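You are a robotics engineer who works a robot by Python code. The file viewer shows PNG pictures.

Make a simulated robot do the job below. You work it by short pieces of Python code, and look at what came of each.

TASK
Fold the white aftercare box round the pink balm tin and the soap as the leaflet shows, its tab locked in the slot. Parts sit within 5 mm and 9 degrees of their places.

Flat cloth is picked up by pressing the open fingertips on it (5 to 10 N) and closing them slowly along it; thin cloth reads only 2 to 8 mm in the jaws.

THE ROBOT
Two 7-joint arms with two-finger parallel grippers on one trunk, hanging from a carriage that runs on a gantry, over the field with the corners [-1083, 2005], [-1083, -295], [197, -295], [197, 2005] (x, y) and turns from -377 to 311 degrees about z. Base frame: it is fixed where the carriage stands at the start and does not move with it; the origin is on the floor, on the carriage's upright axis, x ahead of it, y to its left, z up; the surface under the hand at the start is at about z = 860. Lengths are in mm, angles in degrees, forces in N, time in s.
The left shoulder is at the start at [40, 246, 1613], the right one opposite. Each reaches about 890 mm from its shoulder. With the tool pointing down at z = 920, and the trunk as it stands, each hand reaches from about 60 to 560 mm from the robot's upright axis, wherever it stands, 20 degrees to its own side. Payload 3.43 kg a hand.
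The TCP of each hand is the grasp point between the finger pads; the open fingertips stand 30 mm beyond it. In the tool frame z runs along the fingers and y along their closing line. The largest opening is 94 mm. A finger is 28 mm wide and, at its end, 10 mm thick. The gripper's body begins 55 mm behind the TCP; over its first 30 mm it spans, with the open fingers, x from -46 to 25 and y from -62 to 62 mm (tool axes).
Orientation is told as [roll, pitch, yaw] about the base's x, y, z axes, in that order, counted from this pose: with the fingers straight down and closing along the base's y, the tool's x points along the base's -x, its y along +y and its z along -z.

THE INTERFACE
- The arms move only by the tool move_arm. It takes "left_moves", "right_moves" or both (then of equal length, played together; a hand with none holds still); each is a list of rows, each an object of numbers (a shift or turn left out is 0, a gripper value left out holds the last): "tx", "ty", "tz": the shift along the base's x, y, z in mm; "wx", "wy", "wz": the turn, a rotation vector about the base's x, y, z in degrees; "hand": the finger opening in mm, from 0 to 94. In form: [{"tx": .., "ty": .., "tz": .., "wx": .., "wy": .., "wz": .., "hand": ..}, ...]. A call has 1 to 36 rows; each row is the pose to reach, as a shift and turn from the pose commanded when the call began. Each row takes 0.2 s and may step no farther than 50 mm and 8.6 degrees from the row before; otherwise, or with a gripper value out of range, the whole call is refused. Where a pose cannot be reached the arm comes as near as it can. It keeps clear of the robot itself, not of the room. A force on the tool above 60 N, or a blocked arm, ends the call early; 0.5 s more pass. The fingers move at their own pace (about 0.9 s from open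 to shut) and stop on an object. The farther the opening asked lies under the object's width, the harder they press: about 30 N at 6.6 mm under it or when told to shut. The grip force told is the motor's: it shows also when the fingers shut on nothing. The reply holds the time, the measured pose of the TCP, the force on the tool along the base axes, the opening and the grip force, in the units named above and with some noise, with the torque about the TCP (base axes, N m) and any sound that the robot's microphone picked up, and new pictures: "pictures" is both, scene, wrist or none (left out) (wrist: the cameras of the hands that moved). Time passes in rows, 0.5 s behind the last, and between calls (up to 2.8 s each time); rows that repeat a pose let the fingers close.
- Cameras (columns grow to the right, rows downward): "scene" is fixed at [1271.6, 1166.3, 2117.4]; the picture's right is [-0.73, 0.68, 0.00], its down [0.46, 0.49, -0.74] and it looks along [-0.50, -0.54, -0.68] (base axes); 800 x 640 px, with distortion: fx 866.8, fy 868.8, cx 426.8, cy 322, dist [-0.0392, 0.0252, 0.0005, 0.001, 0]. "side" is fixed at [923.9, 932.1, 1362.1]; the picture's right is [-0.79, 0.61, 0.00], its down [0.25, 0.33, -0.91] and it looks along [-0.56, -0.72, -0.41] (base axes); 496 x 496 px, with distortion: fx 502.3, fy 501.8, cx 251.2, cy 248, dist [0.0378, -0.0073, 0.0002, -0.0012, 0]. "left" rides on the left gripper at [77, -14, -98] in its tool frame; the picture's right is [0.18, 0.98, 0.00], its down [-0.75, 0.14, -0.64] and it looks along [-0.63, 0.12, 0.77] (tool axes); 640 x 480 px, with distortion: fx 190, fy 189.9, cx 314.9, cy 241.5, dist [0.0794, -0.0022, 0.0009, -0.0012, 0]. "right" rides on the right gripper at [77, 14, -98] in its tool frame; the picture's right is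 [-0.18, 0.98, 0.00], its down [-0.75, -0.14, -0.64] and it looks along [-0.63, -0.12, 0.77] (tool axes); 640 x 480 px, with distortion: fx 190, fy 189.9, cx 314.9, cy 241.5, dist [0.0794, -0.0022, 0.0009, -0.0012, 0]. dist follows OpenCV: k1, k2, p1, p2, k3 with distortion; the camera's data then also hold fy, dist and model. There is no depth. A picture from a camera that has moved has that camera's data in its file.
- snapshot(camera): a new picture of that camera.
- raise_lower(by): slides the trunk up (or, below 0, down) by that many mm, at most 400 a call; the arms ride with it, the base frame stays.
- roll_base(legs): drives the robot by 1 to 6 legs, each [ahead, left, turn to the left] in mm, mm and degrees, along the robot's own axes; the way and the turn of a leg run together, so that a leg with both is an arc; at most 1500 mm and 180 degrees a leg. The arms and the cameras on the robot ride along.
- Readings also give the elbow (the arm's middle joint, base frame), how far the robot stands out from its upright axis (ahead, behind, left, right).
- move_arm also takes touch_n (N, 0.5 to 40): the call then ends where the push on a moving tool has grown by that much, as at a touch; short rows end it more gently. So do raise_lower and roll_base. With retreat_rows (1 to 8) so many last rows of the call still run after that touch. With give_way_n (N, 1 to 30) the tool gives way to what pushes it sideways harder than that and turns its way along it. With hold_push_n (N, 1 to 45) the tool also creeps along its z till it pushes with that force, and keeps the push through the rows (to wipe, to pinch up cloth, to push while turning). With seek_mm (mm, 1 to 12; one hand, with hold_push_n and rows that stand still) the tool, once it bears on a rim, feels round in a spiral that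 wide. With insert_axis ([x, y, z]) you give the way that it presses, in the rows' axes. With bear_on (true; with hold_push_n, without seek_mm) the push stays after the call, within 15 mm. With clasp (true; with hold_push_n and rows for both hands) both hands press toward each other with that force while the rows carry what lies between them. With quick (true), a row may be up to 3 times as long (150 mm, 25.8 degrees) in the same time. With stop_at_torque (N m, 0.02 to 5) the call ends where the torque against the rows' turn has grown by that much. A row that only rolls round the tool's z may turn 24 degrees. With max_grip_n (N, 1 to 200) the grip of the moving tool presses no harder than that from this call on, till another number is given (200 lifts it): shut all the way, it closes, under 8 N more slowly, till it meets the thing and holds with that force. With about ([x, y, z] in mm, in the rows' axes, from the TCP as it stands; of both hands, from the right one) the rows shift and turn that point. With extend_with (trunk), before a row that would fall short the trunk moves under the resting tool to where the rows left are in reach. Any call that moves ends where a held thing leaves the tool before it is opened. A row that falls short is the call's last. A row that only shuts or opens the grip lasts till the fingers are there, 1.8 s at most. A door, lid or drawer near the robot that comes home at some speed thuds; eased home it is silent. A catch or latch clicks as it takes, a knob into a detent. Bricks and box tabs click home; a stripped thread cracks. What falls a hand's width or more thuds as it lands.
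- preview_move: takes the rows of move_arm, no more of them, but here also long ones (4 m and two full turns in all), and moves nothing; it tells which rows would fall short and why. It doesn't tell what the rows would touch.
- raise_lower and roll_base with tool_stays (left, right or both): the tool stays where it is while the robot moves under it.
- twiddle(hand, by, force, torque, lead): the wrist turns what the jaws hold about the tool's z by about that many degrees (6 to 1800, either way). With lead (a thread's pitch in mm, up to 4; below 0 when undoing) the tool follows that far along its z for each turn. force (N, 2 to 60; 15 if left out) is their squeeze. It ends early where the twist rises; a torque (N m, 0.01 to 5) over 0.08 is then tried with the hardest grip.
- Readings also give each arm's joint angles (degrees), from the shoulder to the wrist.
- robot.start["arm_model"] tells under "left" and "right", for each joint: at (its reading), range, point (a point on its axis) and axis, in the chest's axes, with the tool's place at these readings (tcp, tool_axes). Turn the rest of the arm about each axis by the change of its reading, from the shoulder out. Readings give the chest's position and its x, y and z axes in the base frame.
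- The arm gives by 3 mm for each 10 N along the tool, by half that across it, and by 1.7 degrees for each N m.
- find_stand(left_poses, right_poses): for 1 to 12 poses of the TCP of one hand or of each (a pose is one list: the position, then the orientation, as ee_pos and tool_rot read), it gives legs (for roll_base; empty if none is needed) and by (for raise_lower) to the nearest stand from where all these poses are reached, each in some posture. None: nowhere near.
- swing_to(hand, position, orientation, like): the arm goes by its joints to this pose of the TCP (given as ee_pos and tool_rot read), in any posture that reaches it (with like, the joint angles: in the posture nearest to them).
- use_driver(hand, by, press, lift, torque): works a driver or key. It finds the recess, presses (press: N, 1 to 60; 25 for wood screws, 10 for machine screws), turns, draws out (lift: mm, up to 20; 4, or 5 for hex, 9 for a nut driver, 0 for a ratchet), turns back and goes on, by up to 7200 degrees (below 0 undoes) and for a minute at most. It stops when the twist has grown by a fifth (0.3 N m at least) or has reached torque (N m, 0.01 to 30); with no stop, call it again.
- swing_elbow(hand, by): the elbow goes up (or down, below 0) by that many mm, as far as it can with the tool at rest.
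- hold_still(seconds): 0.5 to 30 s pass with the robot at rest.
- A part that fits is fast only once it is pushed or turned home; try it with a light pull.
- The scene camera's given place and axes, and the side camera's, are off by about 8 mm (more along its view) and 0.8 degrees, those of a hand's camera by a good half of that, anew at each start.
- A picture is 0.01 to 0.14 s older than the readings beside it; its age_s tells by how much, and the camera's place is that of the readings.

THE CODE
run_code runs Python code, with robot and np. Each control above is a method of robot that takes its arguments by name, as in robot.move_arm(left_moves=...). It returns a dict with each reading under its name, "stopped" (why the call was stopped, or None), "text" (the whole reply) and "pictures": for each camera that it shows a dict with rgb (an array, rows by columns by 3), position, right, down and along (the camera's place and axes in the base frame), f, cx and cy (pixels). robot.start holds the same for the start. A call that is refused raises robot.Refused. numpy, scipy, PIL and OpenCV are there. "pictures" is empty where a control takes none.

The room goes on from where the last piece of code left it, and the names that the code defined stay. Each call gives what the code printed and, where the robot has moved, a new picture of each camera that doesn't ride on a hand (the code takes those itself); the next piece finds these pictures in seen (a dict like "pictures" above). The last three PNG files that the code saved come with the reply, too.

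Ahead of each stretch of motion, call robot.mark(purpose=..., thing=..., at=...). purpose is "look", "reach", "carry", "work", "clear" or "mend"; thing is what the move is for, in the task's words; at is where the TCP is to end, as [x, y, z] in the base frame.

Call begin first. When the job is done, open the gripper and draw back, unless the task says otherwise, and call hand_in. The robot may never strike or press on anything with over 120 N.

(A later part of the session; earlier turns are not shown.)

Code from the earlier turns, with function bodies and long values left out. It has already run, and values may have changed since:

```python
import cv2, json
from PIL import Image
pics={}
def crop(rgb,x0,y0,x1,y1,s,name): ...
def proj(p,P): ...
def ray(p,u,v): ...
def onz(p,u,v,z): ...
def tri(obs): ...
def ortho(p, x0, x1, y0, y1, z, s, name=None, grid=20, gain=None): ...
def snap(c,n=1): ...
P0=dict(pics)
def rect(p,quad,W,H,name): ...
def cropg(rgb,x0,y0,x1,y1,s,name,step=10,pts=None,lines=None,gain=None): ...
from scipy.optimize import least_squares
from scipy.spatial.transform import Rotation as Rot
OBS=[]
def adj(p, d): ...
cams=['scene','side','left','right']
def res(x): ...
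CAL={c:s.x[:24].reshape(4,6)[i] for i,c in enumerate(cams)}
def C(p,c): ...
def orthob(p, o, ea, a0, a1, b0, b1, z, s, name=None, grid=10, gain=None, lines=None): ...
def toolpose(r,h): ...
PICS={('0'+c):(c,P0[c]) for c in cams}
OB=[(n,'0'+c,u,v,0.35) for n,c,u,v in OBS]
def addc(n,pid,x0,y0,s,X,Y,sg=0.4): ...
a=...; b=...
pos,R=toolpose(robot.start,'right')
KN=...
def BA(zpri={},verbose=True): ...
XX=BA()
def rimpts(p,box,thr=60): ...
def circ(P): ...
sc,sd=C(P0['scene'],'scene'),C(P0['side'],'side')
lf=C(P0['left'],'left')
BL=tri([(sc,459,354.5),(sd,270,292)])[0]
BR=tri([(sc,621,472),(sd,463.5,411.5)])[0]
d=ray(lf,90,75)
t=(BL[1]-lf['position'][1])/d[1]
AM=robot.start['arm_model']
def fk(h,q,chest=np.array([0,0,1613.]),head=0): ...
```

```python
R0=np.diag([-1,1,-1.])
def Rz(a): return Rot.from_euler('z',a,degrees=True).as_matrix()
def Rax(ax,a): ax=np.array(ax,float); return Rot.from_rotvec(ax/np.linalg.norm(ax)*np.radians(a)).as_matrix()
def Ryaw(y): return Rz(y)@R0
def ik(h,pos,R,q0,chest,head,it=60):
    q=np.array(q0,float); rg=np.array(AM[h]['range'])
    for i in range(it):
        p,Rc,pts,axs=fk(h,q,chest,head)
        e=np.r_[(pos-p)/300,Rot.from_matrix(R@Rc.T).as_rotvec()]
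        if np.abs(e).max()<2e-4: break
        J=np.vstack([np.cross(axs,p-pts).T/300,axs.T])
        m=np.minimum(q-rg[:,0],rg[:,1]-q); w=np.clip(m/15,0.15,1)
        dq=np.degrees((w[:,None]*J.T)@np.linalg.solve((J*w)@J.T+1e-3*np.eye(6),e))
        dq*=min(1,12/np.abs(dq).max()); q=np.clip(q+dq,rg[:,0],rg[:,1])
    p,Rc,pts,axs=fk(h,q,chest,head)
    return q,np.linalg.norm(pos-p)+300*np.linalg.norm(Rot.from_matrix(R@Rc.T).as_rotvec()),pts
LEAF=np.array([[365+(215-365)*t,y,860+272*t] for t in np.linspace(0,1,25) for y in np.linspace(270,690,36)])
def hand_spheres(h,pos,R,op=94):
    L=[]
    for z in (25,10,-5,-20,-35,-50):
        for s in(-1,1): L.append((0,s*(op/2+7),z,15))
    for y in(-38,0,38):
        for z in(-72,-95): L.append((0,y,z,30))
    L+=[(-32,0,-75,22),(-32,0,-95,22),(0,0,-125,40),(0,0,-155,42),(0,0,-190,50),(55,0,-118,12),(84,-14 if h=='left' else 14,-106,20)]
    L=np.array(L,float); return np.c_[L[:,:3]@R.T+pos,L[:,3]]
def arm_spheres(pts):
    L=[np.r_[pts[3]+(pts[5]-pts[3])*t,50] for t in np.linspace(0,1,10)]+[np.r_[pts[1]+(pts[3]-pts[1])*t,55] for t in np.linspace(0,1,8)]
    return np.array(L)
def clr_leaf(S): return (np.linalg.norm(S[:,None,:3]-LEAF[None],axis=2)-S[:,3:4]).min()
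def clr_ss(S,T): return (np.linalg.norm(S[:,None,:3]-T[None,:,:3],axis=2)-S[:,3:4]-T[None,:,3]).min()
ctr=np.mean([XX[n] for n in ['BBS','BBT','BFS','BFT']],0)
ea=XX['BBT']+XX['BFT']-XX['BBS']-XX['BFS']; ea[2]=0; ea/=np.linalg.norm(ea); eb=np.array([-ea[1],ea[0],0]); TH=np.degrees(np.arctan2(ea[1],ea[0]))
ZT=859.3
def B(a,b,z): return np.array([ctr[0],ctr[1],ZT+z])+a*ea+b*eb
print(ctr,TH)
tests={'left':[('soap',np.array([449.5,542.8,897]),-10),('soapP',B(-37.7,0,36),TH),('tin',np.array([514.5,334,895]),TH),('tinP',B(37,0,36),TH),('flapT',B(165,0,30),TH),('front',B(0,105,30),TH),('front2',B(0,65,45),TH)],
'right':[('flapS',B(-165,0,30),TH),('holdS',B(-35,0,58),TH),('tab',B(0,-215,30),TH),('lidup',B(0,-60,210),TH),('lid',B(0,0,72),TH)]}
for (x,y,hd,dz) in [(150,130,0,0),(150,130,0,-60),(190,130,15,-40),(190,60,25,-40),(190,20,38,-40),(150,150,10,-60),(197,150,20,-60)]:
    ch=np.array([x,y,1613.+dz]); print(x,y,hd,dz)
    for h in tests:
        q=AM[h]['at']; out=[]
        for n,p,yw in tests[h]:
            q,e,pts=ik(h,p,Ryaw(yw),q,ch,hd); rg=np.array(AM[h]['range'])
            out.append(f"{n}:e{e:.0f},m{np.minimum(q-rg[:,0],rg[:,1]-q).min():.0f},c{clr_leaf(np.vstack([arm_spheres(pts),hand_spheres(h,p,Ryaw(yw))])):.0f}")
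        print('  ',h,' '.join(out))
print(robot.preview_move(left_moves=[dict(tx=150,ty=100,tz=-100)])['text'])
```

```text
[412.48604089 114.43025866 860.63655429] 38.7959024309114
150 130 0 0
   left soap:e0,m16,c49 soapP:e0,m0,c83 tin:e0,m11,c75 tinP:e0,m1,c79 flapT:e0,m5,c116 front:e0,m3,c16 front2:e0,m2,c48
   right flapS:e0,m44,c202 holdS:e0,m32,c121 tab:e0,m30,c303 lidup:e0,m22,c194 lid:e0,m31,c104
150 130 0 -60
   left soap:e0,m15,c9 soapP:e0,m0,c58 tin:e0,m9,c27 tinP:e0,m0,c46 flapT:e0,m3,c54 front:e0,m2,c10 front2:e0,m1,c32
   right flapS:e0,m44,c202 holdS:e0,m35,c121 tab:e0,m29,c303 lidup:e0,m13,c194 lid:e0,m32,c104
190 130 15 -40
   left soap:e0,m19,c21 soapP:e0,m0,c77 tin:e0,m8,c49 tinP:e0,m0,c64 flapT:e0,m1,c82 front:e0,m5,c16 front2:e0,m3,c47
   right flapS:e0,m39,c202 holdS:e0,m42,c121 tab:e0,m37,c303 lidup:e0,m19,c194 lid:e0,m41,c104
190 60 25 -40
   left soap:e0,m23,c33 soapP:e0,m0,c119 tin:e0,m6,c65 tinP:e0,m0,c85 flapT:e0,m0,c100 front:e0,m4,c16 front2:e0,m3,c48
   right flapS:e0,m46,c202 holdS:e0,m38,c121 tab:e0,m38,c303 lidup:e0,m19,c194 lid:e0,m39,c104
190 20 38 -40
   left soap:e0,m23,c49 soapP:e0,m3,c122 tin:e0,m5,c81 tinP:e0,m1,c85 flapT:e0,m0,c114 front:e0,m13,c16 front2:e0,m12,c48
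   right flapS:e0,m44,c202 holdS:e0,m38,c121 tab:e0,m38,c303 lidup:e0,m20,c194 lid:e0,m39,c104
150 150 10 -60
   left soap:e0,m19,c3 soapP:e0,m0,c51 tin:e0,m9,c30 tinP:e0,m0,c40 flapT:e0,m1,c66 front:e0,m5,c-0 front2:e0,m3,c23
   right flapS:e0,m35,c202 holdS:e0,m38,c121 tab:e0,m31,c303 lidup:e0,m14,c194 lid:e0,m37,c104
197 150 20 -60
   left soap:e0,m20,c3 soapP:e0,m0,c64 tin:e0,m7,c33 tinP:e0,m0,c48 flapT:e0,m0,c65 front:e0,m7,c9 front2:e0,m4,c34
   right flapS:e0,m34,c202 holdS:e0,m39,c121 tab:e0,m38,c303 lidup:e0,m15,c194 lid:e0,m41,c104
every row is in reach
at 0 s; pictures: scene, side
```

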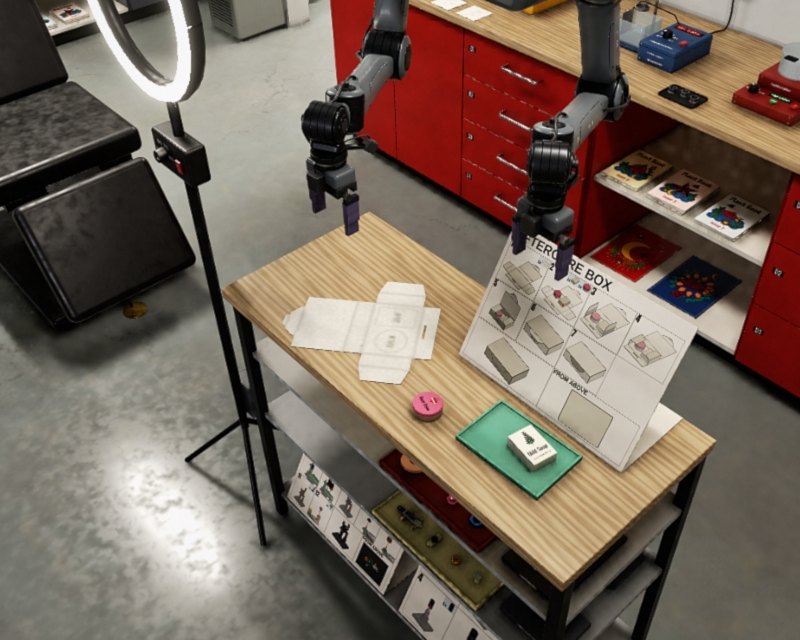

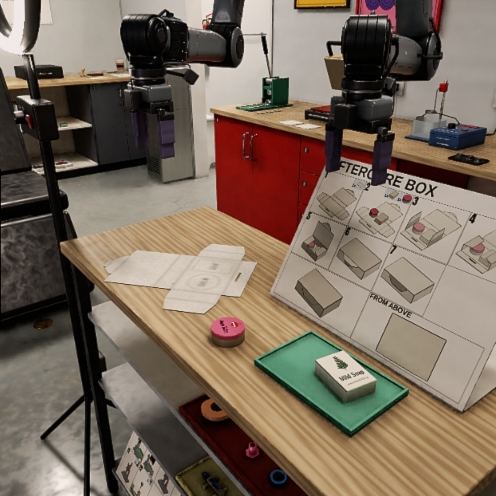

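```python
def nullscan(h,p,R,ch,hd,seed=0,n=14):
    rs=np.random.RandomState(seed); rg=np.array(AM[h]['range']); out=[]
    sgn=1 if h=='left' else -1
    for i in range(n):
        q0=np.array(AM[h]['at']); q0[1]=rs.uniform(-20,50); q0[2]=sgn*rs.uniform(-70,40) if h=='left' else rs.uniform(-70,40); q0[6]=rs.uniform(-120,120); q0[0]=rs.uniform(-10,40); q0[3]=70
        q,e,pts=ik(h,p,R,q0,ch,hd,40)
        if e<2: out.append((np.minimum(q-rg[:,0],rg[:,1]-q).min(),clr_leaf(arm_spheres(pts)),q))
    return out
T2={'left':[('soap',np.array([449.5,542.8,897]),Ryaw(-100)),('soapP',B(-37.7,0,36),Ryaw(TH-90)),('tinP',B(37,0,36),Ryaw(TH-180)),('flapT',B(170,0,30),Ryaw(TH-180)),('flapTt',B(150,0,60),Rax(eb,25)@Ryaw(TH-180)),('front',B(0,105,30),Ryaw(TH-90)),('frontT',B(0,85,40),Rax(ea,-20)@Ryaw(TH-90))],
'right':[('flapS',B(-170,0,30),Ryaw(TH)),('flapSt',B(-150,0,60),Rax(eb,-25)@Ryaw(TH)),('tab',B(0,-218,30),Ryaw(TH+90)),('lidt',B(0,-190,100),Rax(ea,30)@Ryaw(TH+90)),('lidup',B(0,-60,210),Ryaw(TH+90))]}
for (x,y,hd,dz) in [(150,80,15,-40),(170,60,20,-40),(130,50,20,-60),(190,100,15,-20)]:
    ch=np.array([x,y,1613.+dz]); print(x,y,hd,dz)
    for h in T2:
        out=[]
        for n,p,R in T2[h]:
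            o=nullscan(h,p,R,ch,hd,n=8)
            out.append(f"{n}:"+(f"m{max(a[0] for a in o):.0f},c{min(a[1] for a in o):.0f}-{max(a[1] for a in o):.0f}" if o else 'X'))
        print('  ',h,' '.join(out))
```

```text
150 80 15 -40
   left soap:m38,c22-119 soapP:m28,c9-58 tinP:m26,c18-30 flapT:m23,c68-86 flapTt:m12,c102-118 front:m43,c-30-9 frontT:m54,c-43-12
   right flapS:m49,c214-214 flapSt:m37,c250-250 tab:m42,c361-371 lidt:m11,c278-320 lidup:m17,c278-285
170 60 20 -40
   left soap:m38,c27-122 soapP:m30,c11-68 tinP:m28,c17-27 flapT:m23,c65-84 flapTt:m11,c100-117 front:m45,c-29-19 frontT:m54,c-38-19
   right flapS:m49,c214-214 flapSt:m42,c250-250 tab:m45,c368-371 lidt:m9,c289-328 lidup:m18,c284-285
130 50 20 -60
   left soap:m37,c19-106 soapP:m27,c2-59 tinP:m25,c8-11 flapT:m20,c58-78 flapTt:m10,c106-130 front:m40,c-35-9 frontT:m54,c-35-16
   right flapS:m46,c214-214 flapSt:m42,c250-250 tab:m39,c365-371 lidt:m7,c280-342 lidup:m13,c277-285
190 100 15 -20
   left soap:m41,c32-131 soapP:m28,c24-71 tinP:m27,c35-52 flapT:m24,c82-101 flapTt:m12,c109-121 front:m44,c-18-20 frontT:m46,c-33-19
   right flapS:m52,c214-214 flapSt:m29,c250-250 tab:m47,c360-371 lidt:m8,c271-306 lidup:m22,c284-285
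at 0 s; pictures: none, as the robot has not moved
```

```python
T2['left'].append(('tin',np.array([514.5,334,895]),Ryaw(-96)))
for (x,y,hd,dz) in [(190,0,35,-50),(190,-50,35,-60),(190,-60,25,-60),(190,-80,45,-70),(190,0,25,-40)]:
    ch=np.array([x,y,1613.+dz]); print(x,y,hd,dz)
    for h in T2:
        out=[]
        for n,p,R in T2[h]:
            o=nullscan(h,p,R,ch,hd,n=8)
            out.append(f"{n}:"+(f"m{max(a[0] for a in o):.0f},c{min(a[1] for a in o):.0f}-{max(a[1] for a in o):.0f}" if o else 'X'))
        print('  ',h,' '.join(out))
```

```text
190 0 35 -50
   left soap:m32,c56-120 soapP:m32,c21-97 tinP:m26,c29-125 flapT:m16,c72-77 flapTt:m5,c137-145 front:m44,c-25-40 frontT:m54,c-22-25 tin:m24,c44-51
   right flapS:m47,c214-214 flapSt:m31,c250-250 tab:m44,c371-371 lidt:m34,c449-449 lidup:m17,c284-285
190 -50 35 -60
   left soap:m20,c85-104 soapP:m36,c37-115 tinP:m28,c46-146 flapT:m19,c72-136 flapTt:m8,c133-139 front:m43,c-16-52 frontT:m46,c-32-25 tin:m25,c45-51
   right flapS:m42,c214-214 flapSt:m26,c250-250 tab:m41,c371-371 lidt:m30,c449-449 lidup:m13,c285-285
190 -60 25 -60
   left soap:m37,c58-129 soapP:m41,c28-114 tinP:m35,c29-150 flapT:m29,c52-151 flapTt:m16,c100-176 front:m47,c-18-56 frontT:m50,c-27-25 tin:m37,c33-143
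   right flapS:m38,c214-214 flapSt:m31,c250-250 tab:m39,c371-371 lidt:X lidup:m13,c285-285
190 -80 45 -70
   left soap:X soapP:m32,c68-133 tinP:m24,c72-154 flapT:m10,c109-115 flapTt:X front:m34,c5-57 frontT:m17,c23-25 tin:m17,c79-88
   right flapS:m41,c214-214 flapSt:m26,c250-250 tab:m40,c371-371 lidt:m36,c449-449 lidup:m12,c285-285
190 0 25 -40
   left soap:m40,c49-130 soapP:m36,c18-97 tinP:m32,c24-126 flapT:m25,c62-128 flapTt:m13,c106-179 front:m49,c-23-43 frontT:m53,c-13-25 tin:m34,c41-61
   right flapS:m45,c214-214 flapSt:m37,c250-250 tab:m44,c371-371 lidt:m2,c339-342 lidup:m17,c285-285
at 0 s; pictures: none, as the robot has not moved
```

```python
from scipy.spatial.transform import Slerp
ST={'r':robot.start}
def pose(h): return toolpose(ST['r'],h)
def rep(r,hs=('left','right')):
    ST['r']=r
    print('t',r['clock'],'stopped:',r['stopped'], {k:r[k] for k in r if 'sound' in k or 'heard' in k})
    for h in hs:
        p,R=toolpose(r,h); d=p-B(0,0,0); f=np.array(r[h+'_ft_force']); tip=d+30*R[:,2]
        print(f" {h}: pos{p.round(1)} rot{r[h+'_tool_rot']} tip_abz{np.round([tip@ea,tip@eb,tip[2]],1)} F_abz{np.round([f@ea,f@eb,f[2]],1)} T{r[h+'_ft_torque']} open {r[h+'_opening']} grip {r[h+'_finger_force']}\n    q{r[h+'_joint angles']} elbow{r[h+'_elbow']}")
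    return r
def interp(h,wps,vmax=42,wmax=8.0,n=None,ease=True,start=None,smooth=True):
    # wps: list of (pos,R,hand or None); returns absolute poses
    p0,Rr=start if start is not None else pose(h)
    P=[p0]+[np.array(w[0],float) for w in wps]; Rs=Rot.from_matrix([Rr]+[w[1] for w in wps])
    H=[ST['r'][h+'_opening']]
    for w in wps: H.append(H[-1] if len(w)<3 or w[2] is None else w[2])
    c=[max(np.linalg.norm(P[i+1]-P[i])/vmax,np.degrees((Rs[i+1]*Rs[i].inv()).magnitude())/wmax,1e-3) for i in range(len(wps))]
    T=np.r_[0,np.cumsum(c)]
    if n is None: n=int(np.ceil(T[-1]+(1.5 if ease and T[-1]>1.5 else 0)))
    n=max(n,1)
    w=np.ones(n)
    if ease and n>=4: w[0]=.55; w[-1]=.35; w[-2]=.75
    t=np.cumsum(w)/w.sum()*T[-1]; t[-1]=T[-1]
    from scipy.interpolate import PchipInterpolator
    Pi=PchipInterpolator(T,np.array(P))(t) if smooth and len(wps)>1 else np.array([np.interp(t,T,np.array(P)[:,k]) for k in range(3)]).T
    Ri=Slerp(T,Rs)(np.clip(t,0,T[-1])).as_matrix()
    useH=any(len(w)>2 and w[2] is not None for w in wps)
    seg=np.clip(np.searchsorted(T,t-1e-9),1,len(T)-1)
    return [(Pi[i],Ri[i],(float(np.clip(H[seg[i]],0,94)) if useH and any(len(w)>2 and w[2] is not None for w in wps[:seg[i]]) else None)) for i in range(n)]
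def rows(h,poses,base=None):
    p0,Rr=base if base is not None else pose(h); out=[]
    for q in poses:
        d=q[0]-p0; w=np.degrees(Rot.from_matrix(q[1]@Rr.T).as_rotvec())
        row=dict(tx=float(d[0]),ty=float(d[1]),tz=float(d[2]),wx=float(w[0]),wy=float(w[1]),wz=float(w[2]))
        if len(q)>2 and q[2] is not None: row['hand']=float(q[2])
        out.append(row)
    return out
def stand():
    r=ST['r']; ax=np.array(r['chest axes']); return np.array(r['chest position'],float),r['robot x, y, heading'][2]
def check(L=None,Rr=None,verbose=True):
    ch,hd=stand(); q={h:np.array(ST['r'][h+'_joint angles']) for h in('left','right')}; n=max(len(L or []),len(Rr or [])); mn=[1e9]*3; me=0; mm=1e9
    for i in range(n):
        S={}
        for h,T in(('left',L),('right',Rr)):
            p,R=(T[min(i,len(T)-1)][:2] if T else pose(h))
            q[h],e,pts=ik(h,p,R,q[h],ch,hd,25); me=max(me,e); rg=np.array(AM[h]['range']); mm=min(mm,np.minimum(q[h]-rg[:,0],rg[:,1]-q[h]).min())
            op=(T[min(i,len(T)-1)][2] if T and len(T[0])>2 and T[min(i,len(T)-1)][2] is not None else ST['r'][h+'_opening'])
            S[h]=np.vstack([arm_spheres(pts),hand_spheres(h,p,R,op)])
        mn=np.minimum(mn,[clr_leaf(S['left']),clr_leaf(S['right']),clr_ss(S['left'],S['right'])])
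    if verbose: print('rows',n,'clear leafL/leafR/arms',np.round(mn),'ikerr',round(me,1),'margin',round(mm),'q',{h:q[h].round().tolist() for h in q})
    return mn
def go(L=None,Rr=None,baseL=None,baseR=None,preview=False,**kw):
    a={}
    if L and Rr:
        n=max(len(L),len(Rr)); L=L+[L[-1]]*(n-len(L)); Rr=Rr+[Rr[-1]]*(n-len(Rr))
    if L: a['left_moves']=rows('left',L,baseL)
    if Rr: a['right_moves']=rows('right',Rr,baseR)
    if preview: print(robot.preview_move(**a)['text']); return
    r=robot.move_arm(**a,**kw); rep(r,[h for h,T in(('left',L),('right',Rr)) if T]); 
    ex=[l for l in r['text'].split('\n') if not any(l.startswith(k) for k in('clock','left_','right_','trunk','robot x','stands','chest'))]
    if ex: print(ex)
    return r
robot.mark(purpose='reach',thing='soap',at=[449.5,542.8,897])
d=Rz(-15)@np.array([188,-40,0])/(np.sin(np.radians(15))/np.radians(15))
r=robot.roll_base(legs=[[float(d[0]),float(d[1]),30]],tool_stays='both'); rep(r); print(r['text'])
```

```text
t 5.0 stopped: None {}
 left: pos[ 264.3  379.1 1144.2] rot[0.1, -0.1, 0.4] tip_abz[ 50.4 299.1 254.9] F_abz[-0.7  0.3 -0.8] T[-0.03, -0.01, 0.0] open 94.2 grip 0.0
    q[-24.0, -3.8, 12.5, 126.0, 8.2, -101.7, -51.3] elbow[11.4, 125.9, 1291.7]
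 right: pos[ 463.2   17.2 1146.3] rot[-0.1, -0.1, 0.8] tip_abz[ -21.4 -107.6  257. ] F_abz[-0.6  0.  -0.7] T[0.03, 0.02, 0.01] open 94.0 grip 0.1
    q[-10.9, 17.5, -43.0, 123.0, 20.5, -104.0, 55.3] elbow[352.7, -318.1, 1286.9]
clock: 5.0
left_ee_pos: [264.3, 379.1, 1144.2]
left_tool_rot: [0.1, -0.1, 0.4]
left_ft_force: [-0.8, -0.2, -0.8]
left_ft_torque: [-0.03, -0.01, 0.0]
left_opening: 94.2
left_finger_force: 0.0
left_joint angles: [-24.0, -3.8, 12.5, 126.0, 8.2, -101.7, -51.3]
left_elbow: [11.4, 125.9, 1291.7]
right_ee_pos: [463.2, 17.2, 1146.3]
right_tool_rot: [-0.1, -0.1, 0.8]
right_ft_force: [-0.5, -0.4, -0.7]
right_ft_torque: [0.03, 0.02, 0.01]
right_opening: 94.0
right_finger_force: 0.1
right_joint angles: [-10.9, 17.5, -43.0, 123.0, 20.5, -104.0, 55.3]
right_elbow: [352.7, -318.1, 1286.9]
trunk travel left (down, up): [-766.0, 15.0]
robot x, y, heading: [191.5, -42.3, 30.6]
stands out: [328.0, 138.0, 382.0, 403.0]
chest position: [187.4, -37.6, 1613.0]
chest axes: [[0.8612, 0.5083, -0.0002], [-0.5083, 0.8612, 0.0], [0.0001, 0.0001, 1.0]]
at 5 s; pictures: scene, side
```

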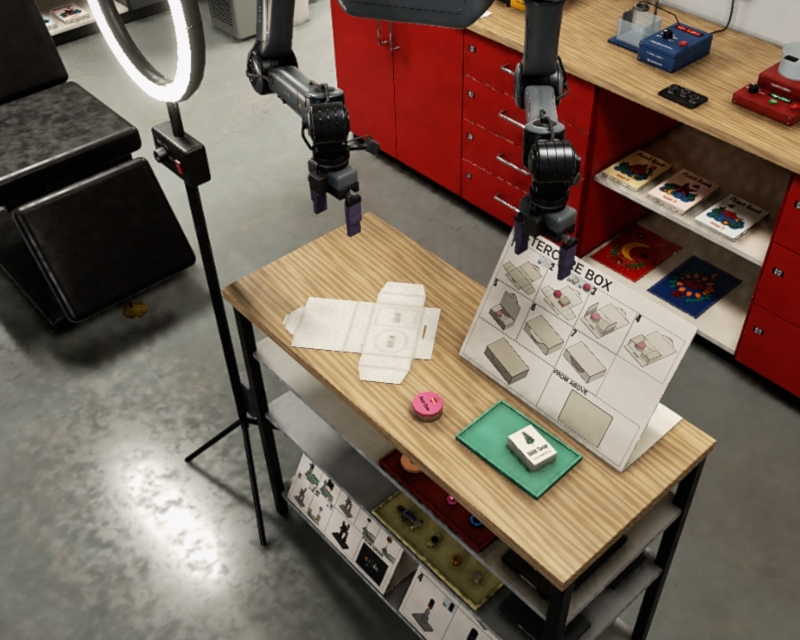

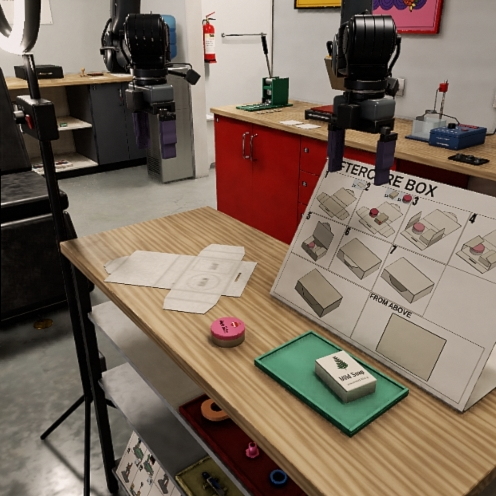

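```python
def stand():
    r=ST['r']; ax=np.array(r['chest axes']); return np.array(r['chest position'],float),np.degrees(np.arctan2(ax[0][1],ax[0][0]))
L=interp('left',[([385,480,1135],Ryaw(-52),78),([449.5,542.8,1030],Ryaw(-100),78)])
Rr=interp('right',[(B(-200,0,175),Ryaw(TH),50)],n=len(L))
check(L,Rr); go(L,Rr,preview=True)
```

```text
rows 15 clear leafL/leafR/arms [ 29. 218. 193.] ikerr 0.0 margin 11 q {'left': [20.0, 9.0, 12.0, 60.0, -26.0, -80.0, -120.0], 'right': [-4.0, 25.0, -83.0, 109.0, 10.0, -84.0, 65.0]}
every row is in reach
at 5 s; pictures: scene, side
```

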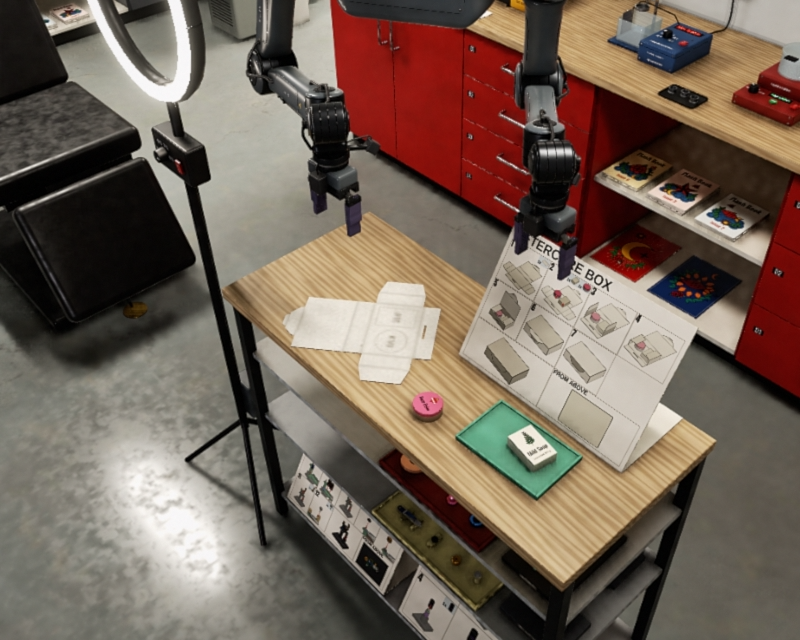

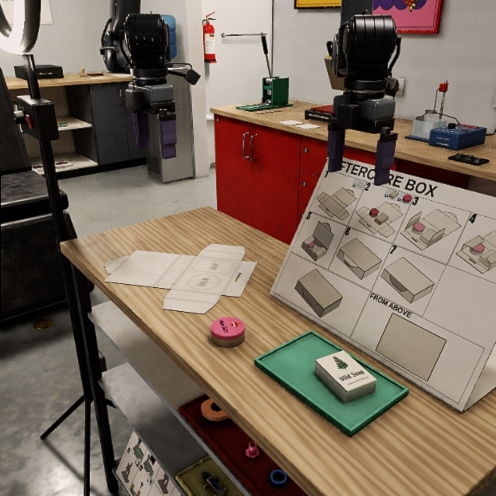

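```python
r=go(L,Rr)
r=robot.raise_lower(by=-60); rep(r); print(r['chest position'])
PL=snap('left',4); PR=snap('right',4)
PICS['1left']=('left',PL); PICS['1right']=('right',PR)
def show(p,c,name,pts=None,s=2):
    q=C(p,c); return cropg(p['rgb'],0,0,640,330,s,name,step=20,pts=None if pts is None else proj(q,np.array(pts)))
show(PL,'left','l.png',list(XX.values())); show(PR,'right','r.png',list(XX.values()))
```

```text
t 8.5 stopped: None {}
 left: pos[ 450.4  542.9 1030.7] rot[0.0, 0.3, -100.1] tip_abz[298.1 310.3 141.4] F_abz[ 0.   0.2 -0.4] T[0.01, -0.03, -0.02] open 77.8 grip 0.0
    q[19.7, 9.6, 11.8, 59.5, -27.5, -79.5, -118.0] elbow[187.9, 320.1, 1310.3]
 right: pos[ 255.4  -10.2 1034.9] rot[-0.3, -0.2, 39.0] tip_abz[-200.4    1.1  145.6] F_abz[ 0.1  0.2 -0.5] T[-0.03, -0.01, -0.03] open 50.3 grip 0.1
    q[-3.5, 25.1, -83.8, 109.4, 10.5, -84.1, 65.6] elbow[395.0, -339.9, 1294.1]
["left joints allow a turn about the tool's z of: [180.0, -360.0]", "right joints allow a turn about the tool's z of: [210.0, -360.0]"]
t 9.8 stopped: None {}
 left: pos[449.8 542.8 970.5] rot[0.1, 0.3, -100.0] tip_abz[297.6 310.5  81.2] F_abz[-0.4 -0.  -0.5] T[0.01, 0.0, -0.03] open 77.8 grip 0.0
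    q[19.4, 9.2, 12.2, 60.2, -25.8, -79.9, -119.6] elbow[187.3, 316.5, 1247.7]
 right: pos[255.5 -10.4 976.1] rot[-0.2, -0.1, 38.8] tip_abz[-200.5    1.    86.8] F_abz[0.5 0.5 0.1] T[0.0, 0.0, -0.04] open 50.3 grip 0.0
    q[-3.7, 25.1, -83.8, 109.4, 11.2, -84.1, 65.0] elbow[390.2, -339.1, 1235.1]
[188.9, -38.1, 1552.4]
at 10 s; pictures: scene, side, l.png, r.png
```

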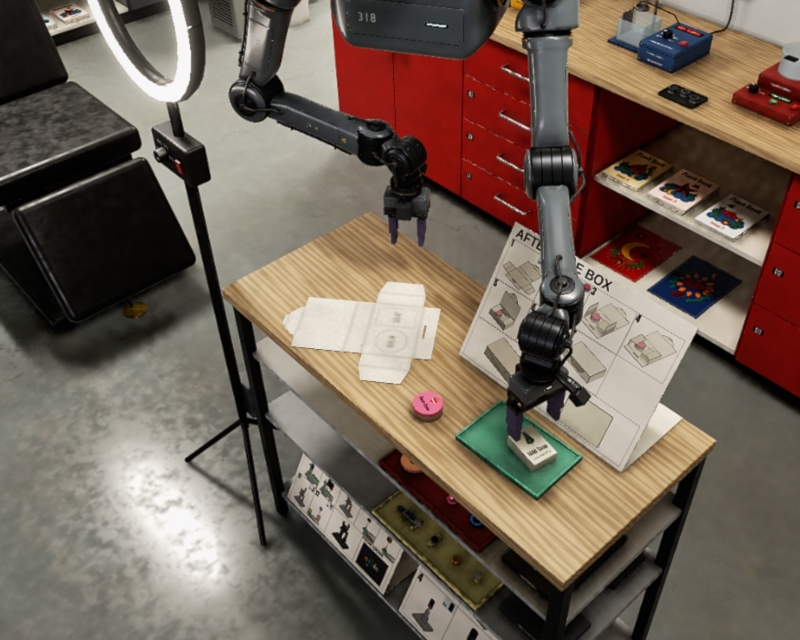

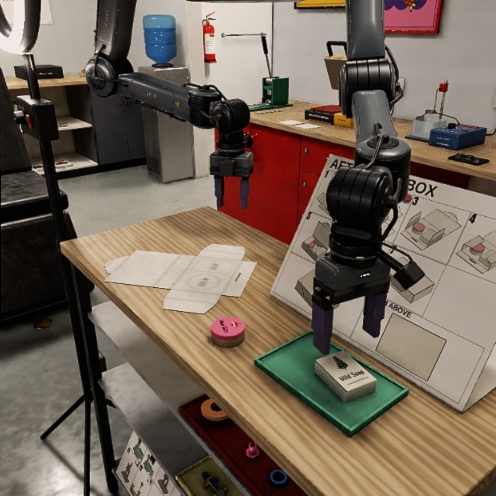

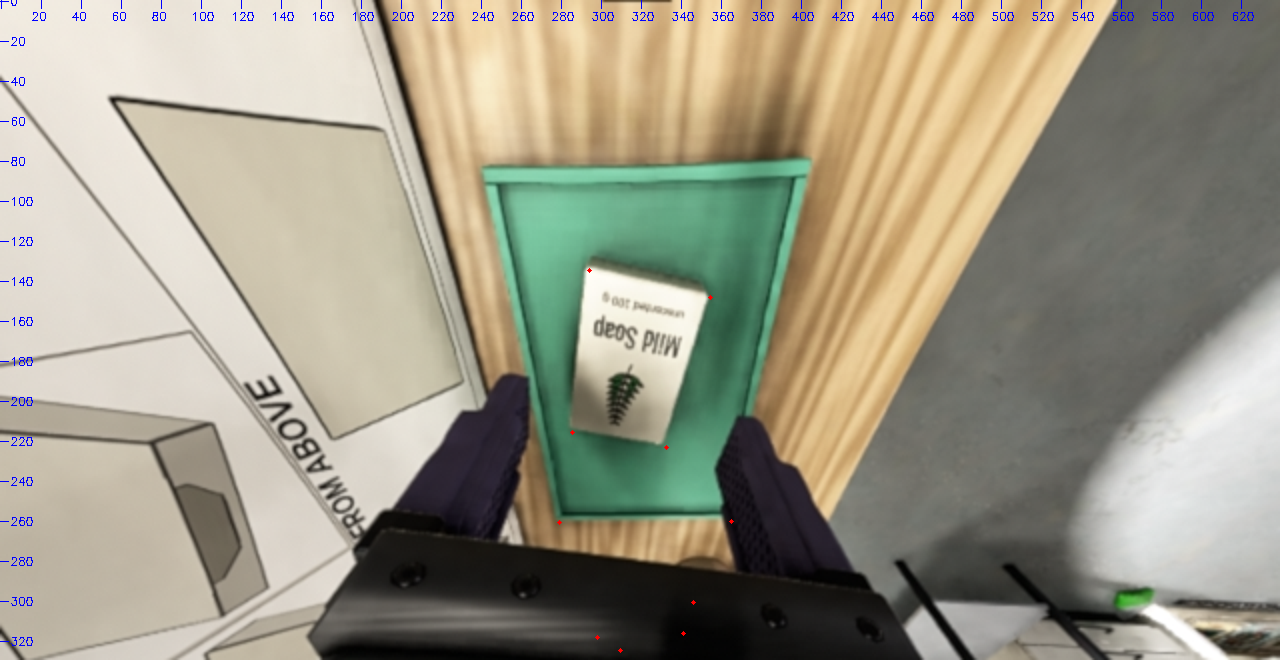

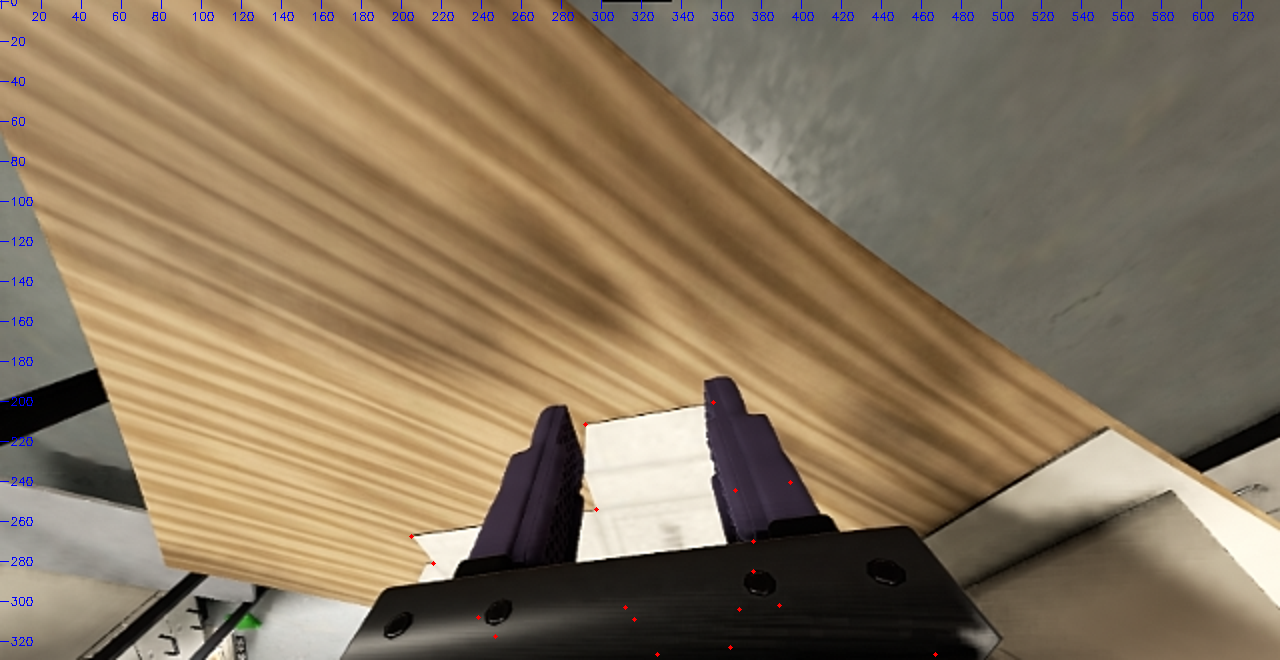

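```python
cropg(PL['rgb'],270,115,370,235,9,'l.png',step=5)
# leaflet rectified from left cam
q=C(PL,'left')
u=np.linspace(272,690,1300); v=np.linspace(1,0,900)
U,V=np.meshgrid(u,v); P=np.stack([368+(215-368)*V,U,864+(1132-864)*V],-1)
uv=proj(q,P).astype(np.float32); Image.fromarray(cv2.remap(q['rgb'],uv[...,0],uv[...,1],cv2.INTER_CUBIC)).save('leaf.png')
cropg(PR['rgb'],190,180,400,300,6,'r.png',step=10)
```

```text
at 10 s; pictures: l.png, leaf.png, r.png
```

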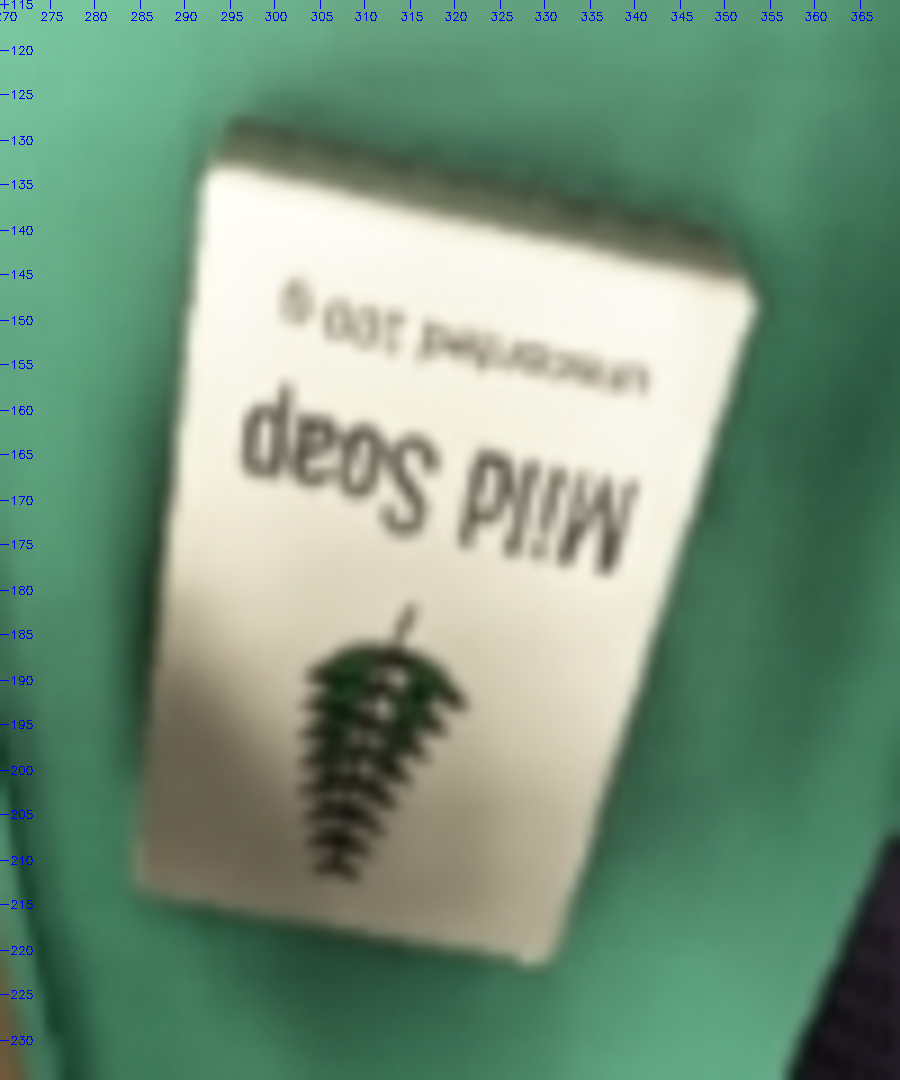

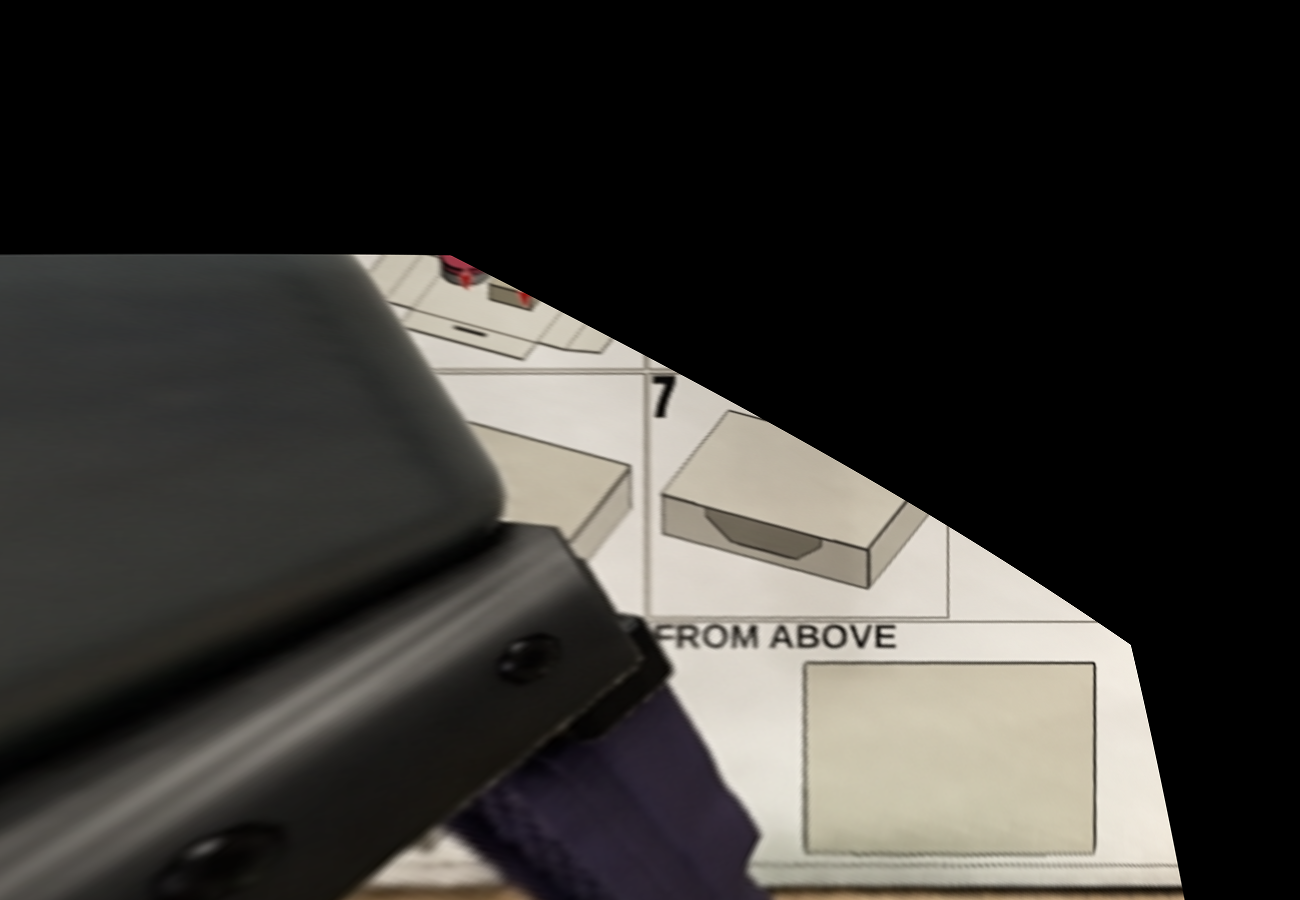

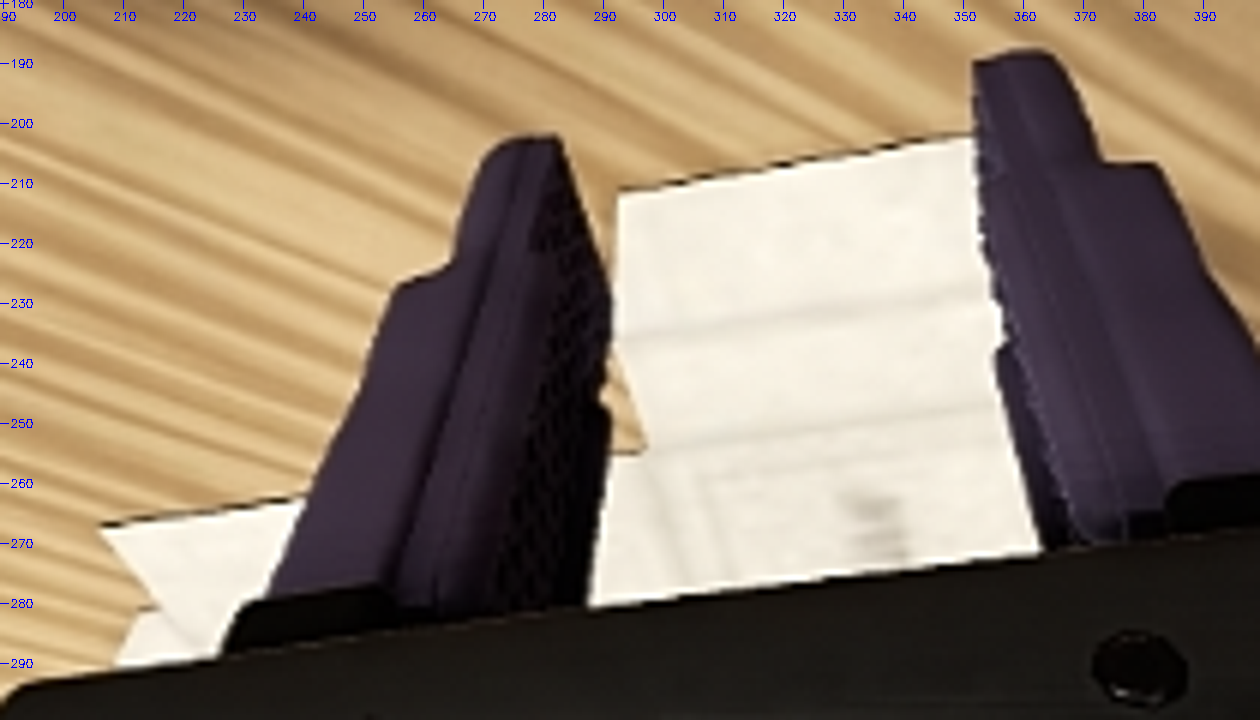

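```python
for n,(X,Y) in dict(S3=(203,164),S4=(762,290),S1=(548,970),S2=(132,888)).items(): addc(n,'1left',270,115,9,X,Y,0.5)
for n,(X,Y) in dict(DSB=(618,192),BBS=(647,453),LidS=(101,527),TabS=(160,610)).items(): addc(n,'1right',190,180,6,X,Y,0.5)
XX=BA()
S=np.array([XX[k] for k in['S1','S2','S3','S4']]); print(S.round(1)); sc_=S.mean(0); d=S[3]+S[2]-S[0]-S[1]; syaw=np.degrees(np.arctan2(d[1],d[0])); print(sc_,syaw,np.linalg.norm(d)/2,np.linalg.norm(S[0]-S[1]+S[3]-S[2])/2)
def boxframe():
    global ctr,ea,eb,TH
    ctr=np.mean([XX[n] for n in ['BBS','BBT','BFS','BFT']],0)
    ea=XX['BBT']+XX['BFT']-XX['BBS']-XX['BFS']; ea[2]=0; ea/=np.linalg.norm(ea); eb=np.array([-ea[1],ea[0],0]); TH=np.degrees(np.arctan2(ea[1],ea[0])); print(ctr,TH)
boxframe()
L=interp('left',[([sc_[0],sc_[1],sc_[2]+30-18.5],Ryaw(syaw-180),72)],vmax=25)
check(L)
```

```text
40.12723405736439 232 
 [[ -0.78   1.36  -4.38   0.18  -0.51   0.1 ]
 [  0.76   1.76 -11.26  -0.14  -0.19   0.06]
 [  0.55  -1.03  -2.65  -0.13  -0.2   -0.69]
 [ -2.94   1.7    1.07   0.08  -0.09   0.14]]
[[467.6 500.1 887.6]
 [415.2 509.2 887.1]
 [429.1 588.  887.4]
 [482.1 578.8 887.6]]
[448.50514402 544.02350589 887.44554325] 79.77983111456857 80.00960617580303 53.471608822874174
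[412.30196918 115.24405436 860.34982354] 38.876169192735624
rows 5 clear leafL/leafR/arms [ 29. 221. 242.] ikerr 0.0 margin 31 q {'left': [26.0, 12.0, 5.0, 38.0, -19.0, -64.0, -123.0], 'right': [-3.0, 25.0, -84.0, 110.0, 11.0, -84.0, 65.0]}
at 10 s; pictures: none, as the robot has not moved
```

```python
robot.mark(purpose='reach',thing='soap',at=[float(x) for x in L[-1][0]])
r=go(L)
r=robot.move_arm(left_moves=[dict(hand=0)],max_grip_n=20); rep(r,['left'])
PL=snap('left',3); show(PL,'left','l.png',S)
```

```text
t 11.2 stopped: None {}
 left: pos[447.1 545.6 900.5] rot[-0.2, -0.3, -100.0] tip_abz[297.  313.2  11.2] F_abz[ 0.7 -0.3  0.2] T[0.01, -0.02, -0.03] open 72.1 grip 0.1
    q[26.4, 11.9, 4.7, 37.4, -19.8, -64.0, -122.3] elbow[213.0, 345.9, 1268.6]
["left joints allow a turn about the tool's z of: [90.0, -360.0]"]
t 12.5 stopped: None {}
 left: pos[447.  544.8 899.6] rot[-0.2, -0.3, -100.0] tip_abz[296.4 312.6  10.3] F_abz[ 0.2 -0.5  0.5] T[0.0, -0.04, 0.04] open 53.4 grip 17.7
    q[26.1, 11.9, 4.8, 37.9, -19.9, -64.1, -122.2] elbow[210.3, 344.6, 1267.5]
at 13 s; pictures: scene, side, l.png
```

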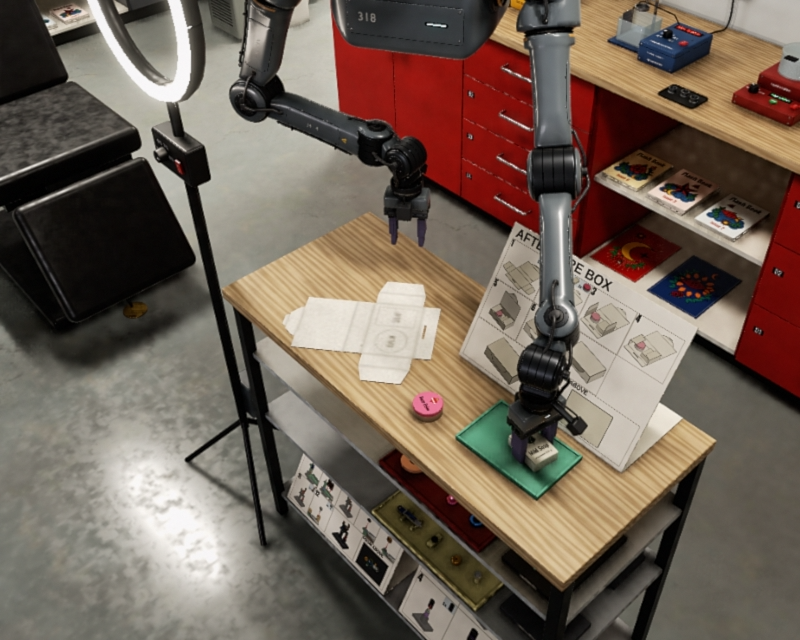

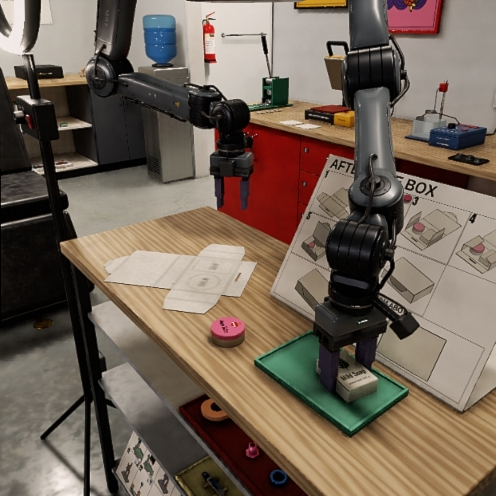

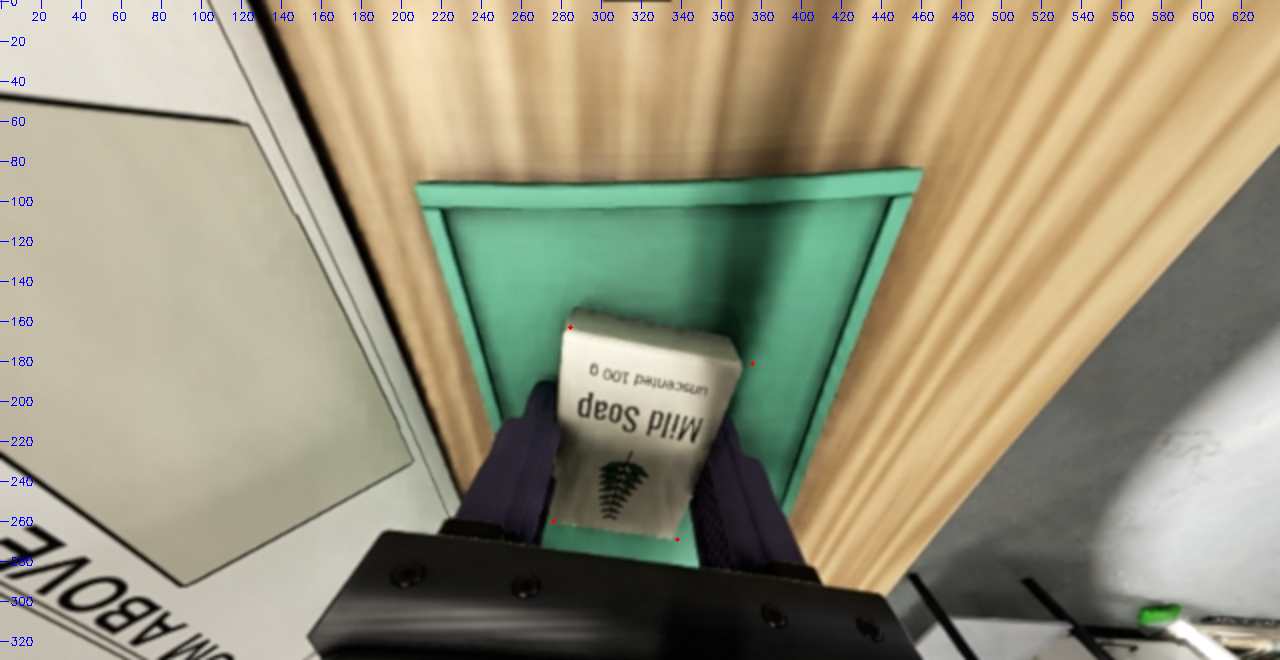

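```python
p,R=pose('left')
soap_in=R.T@(sc_-p); print(soap_in)
L=interp('left',[(p+[3,-12,45],Ryaw(-98)),([440,330,975],Ryaw(-76)),(B(-37.7,15,95),Ryaw(TH-92)),(B(-37.7,0,68),Ryaw(TH-90))])
mn=check(L)
if mn.min()>10:
    robot.mark(purpose='carry',thing='soap',at=[float(x) for x in B(-37.7,0,39)])
    r=go(L)
    PL=snap('left',4); PICS['2left']=('left',PL); show(PL,'left','l.png',list(XX.values()))
```

```text
[-0.43968471  1.65954002 12.15120672]
rows 14 clear leafL/leafR/arms [ 17. 221.  37.] ikerr 0.1 margin 24 q {'left': [-11.0, 8.0, -50.0, 92.0, 16.0, -79.0, -48.0], 'right': [-3.0, 25.0, -84.0, 110.0, 11.0, -84.0, 65.0]}
t 15.8 stopped: None {}
 left: pos[383.9  90.3 925.9] rot[0.1, 0.1, -51.3] tip_abz[-37.7  -1.5  36.6] F_abz[-0.2  0.7 -0.5] T[-0.01, -0.01, -0.03] open 53.4 grip 17.6
    q[-10.5, 6.8, -50.1, 91.0, 20.2, -78.4, -51.2] elbow[52.1, 187.9, 1216.3]
["left joints allow a turn about the tool's z of: [280.0, -50.0]"]
at 16 s; pictures: scene, side, l.png
```

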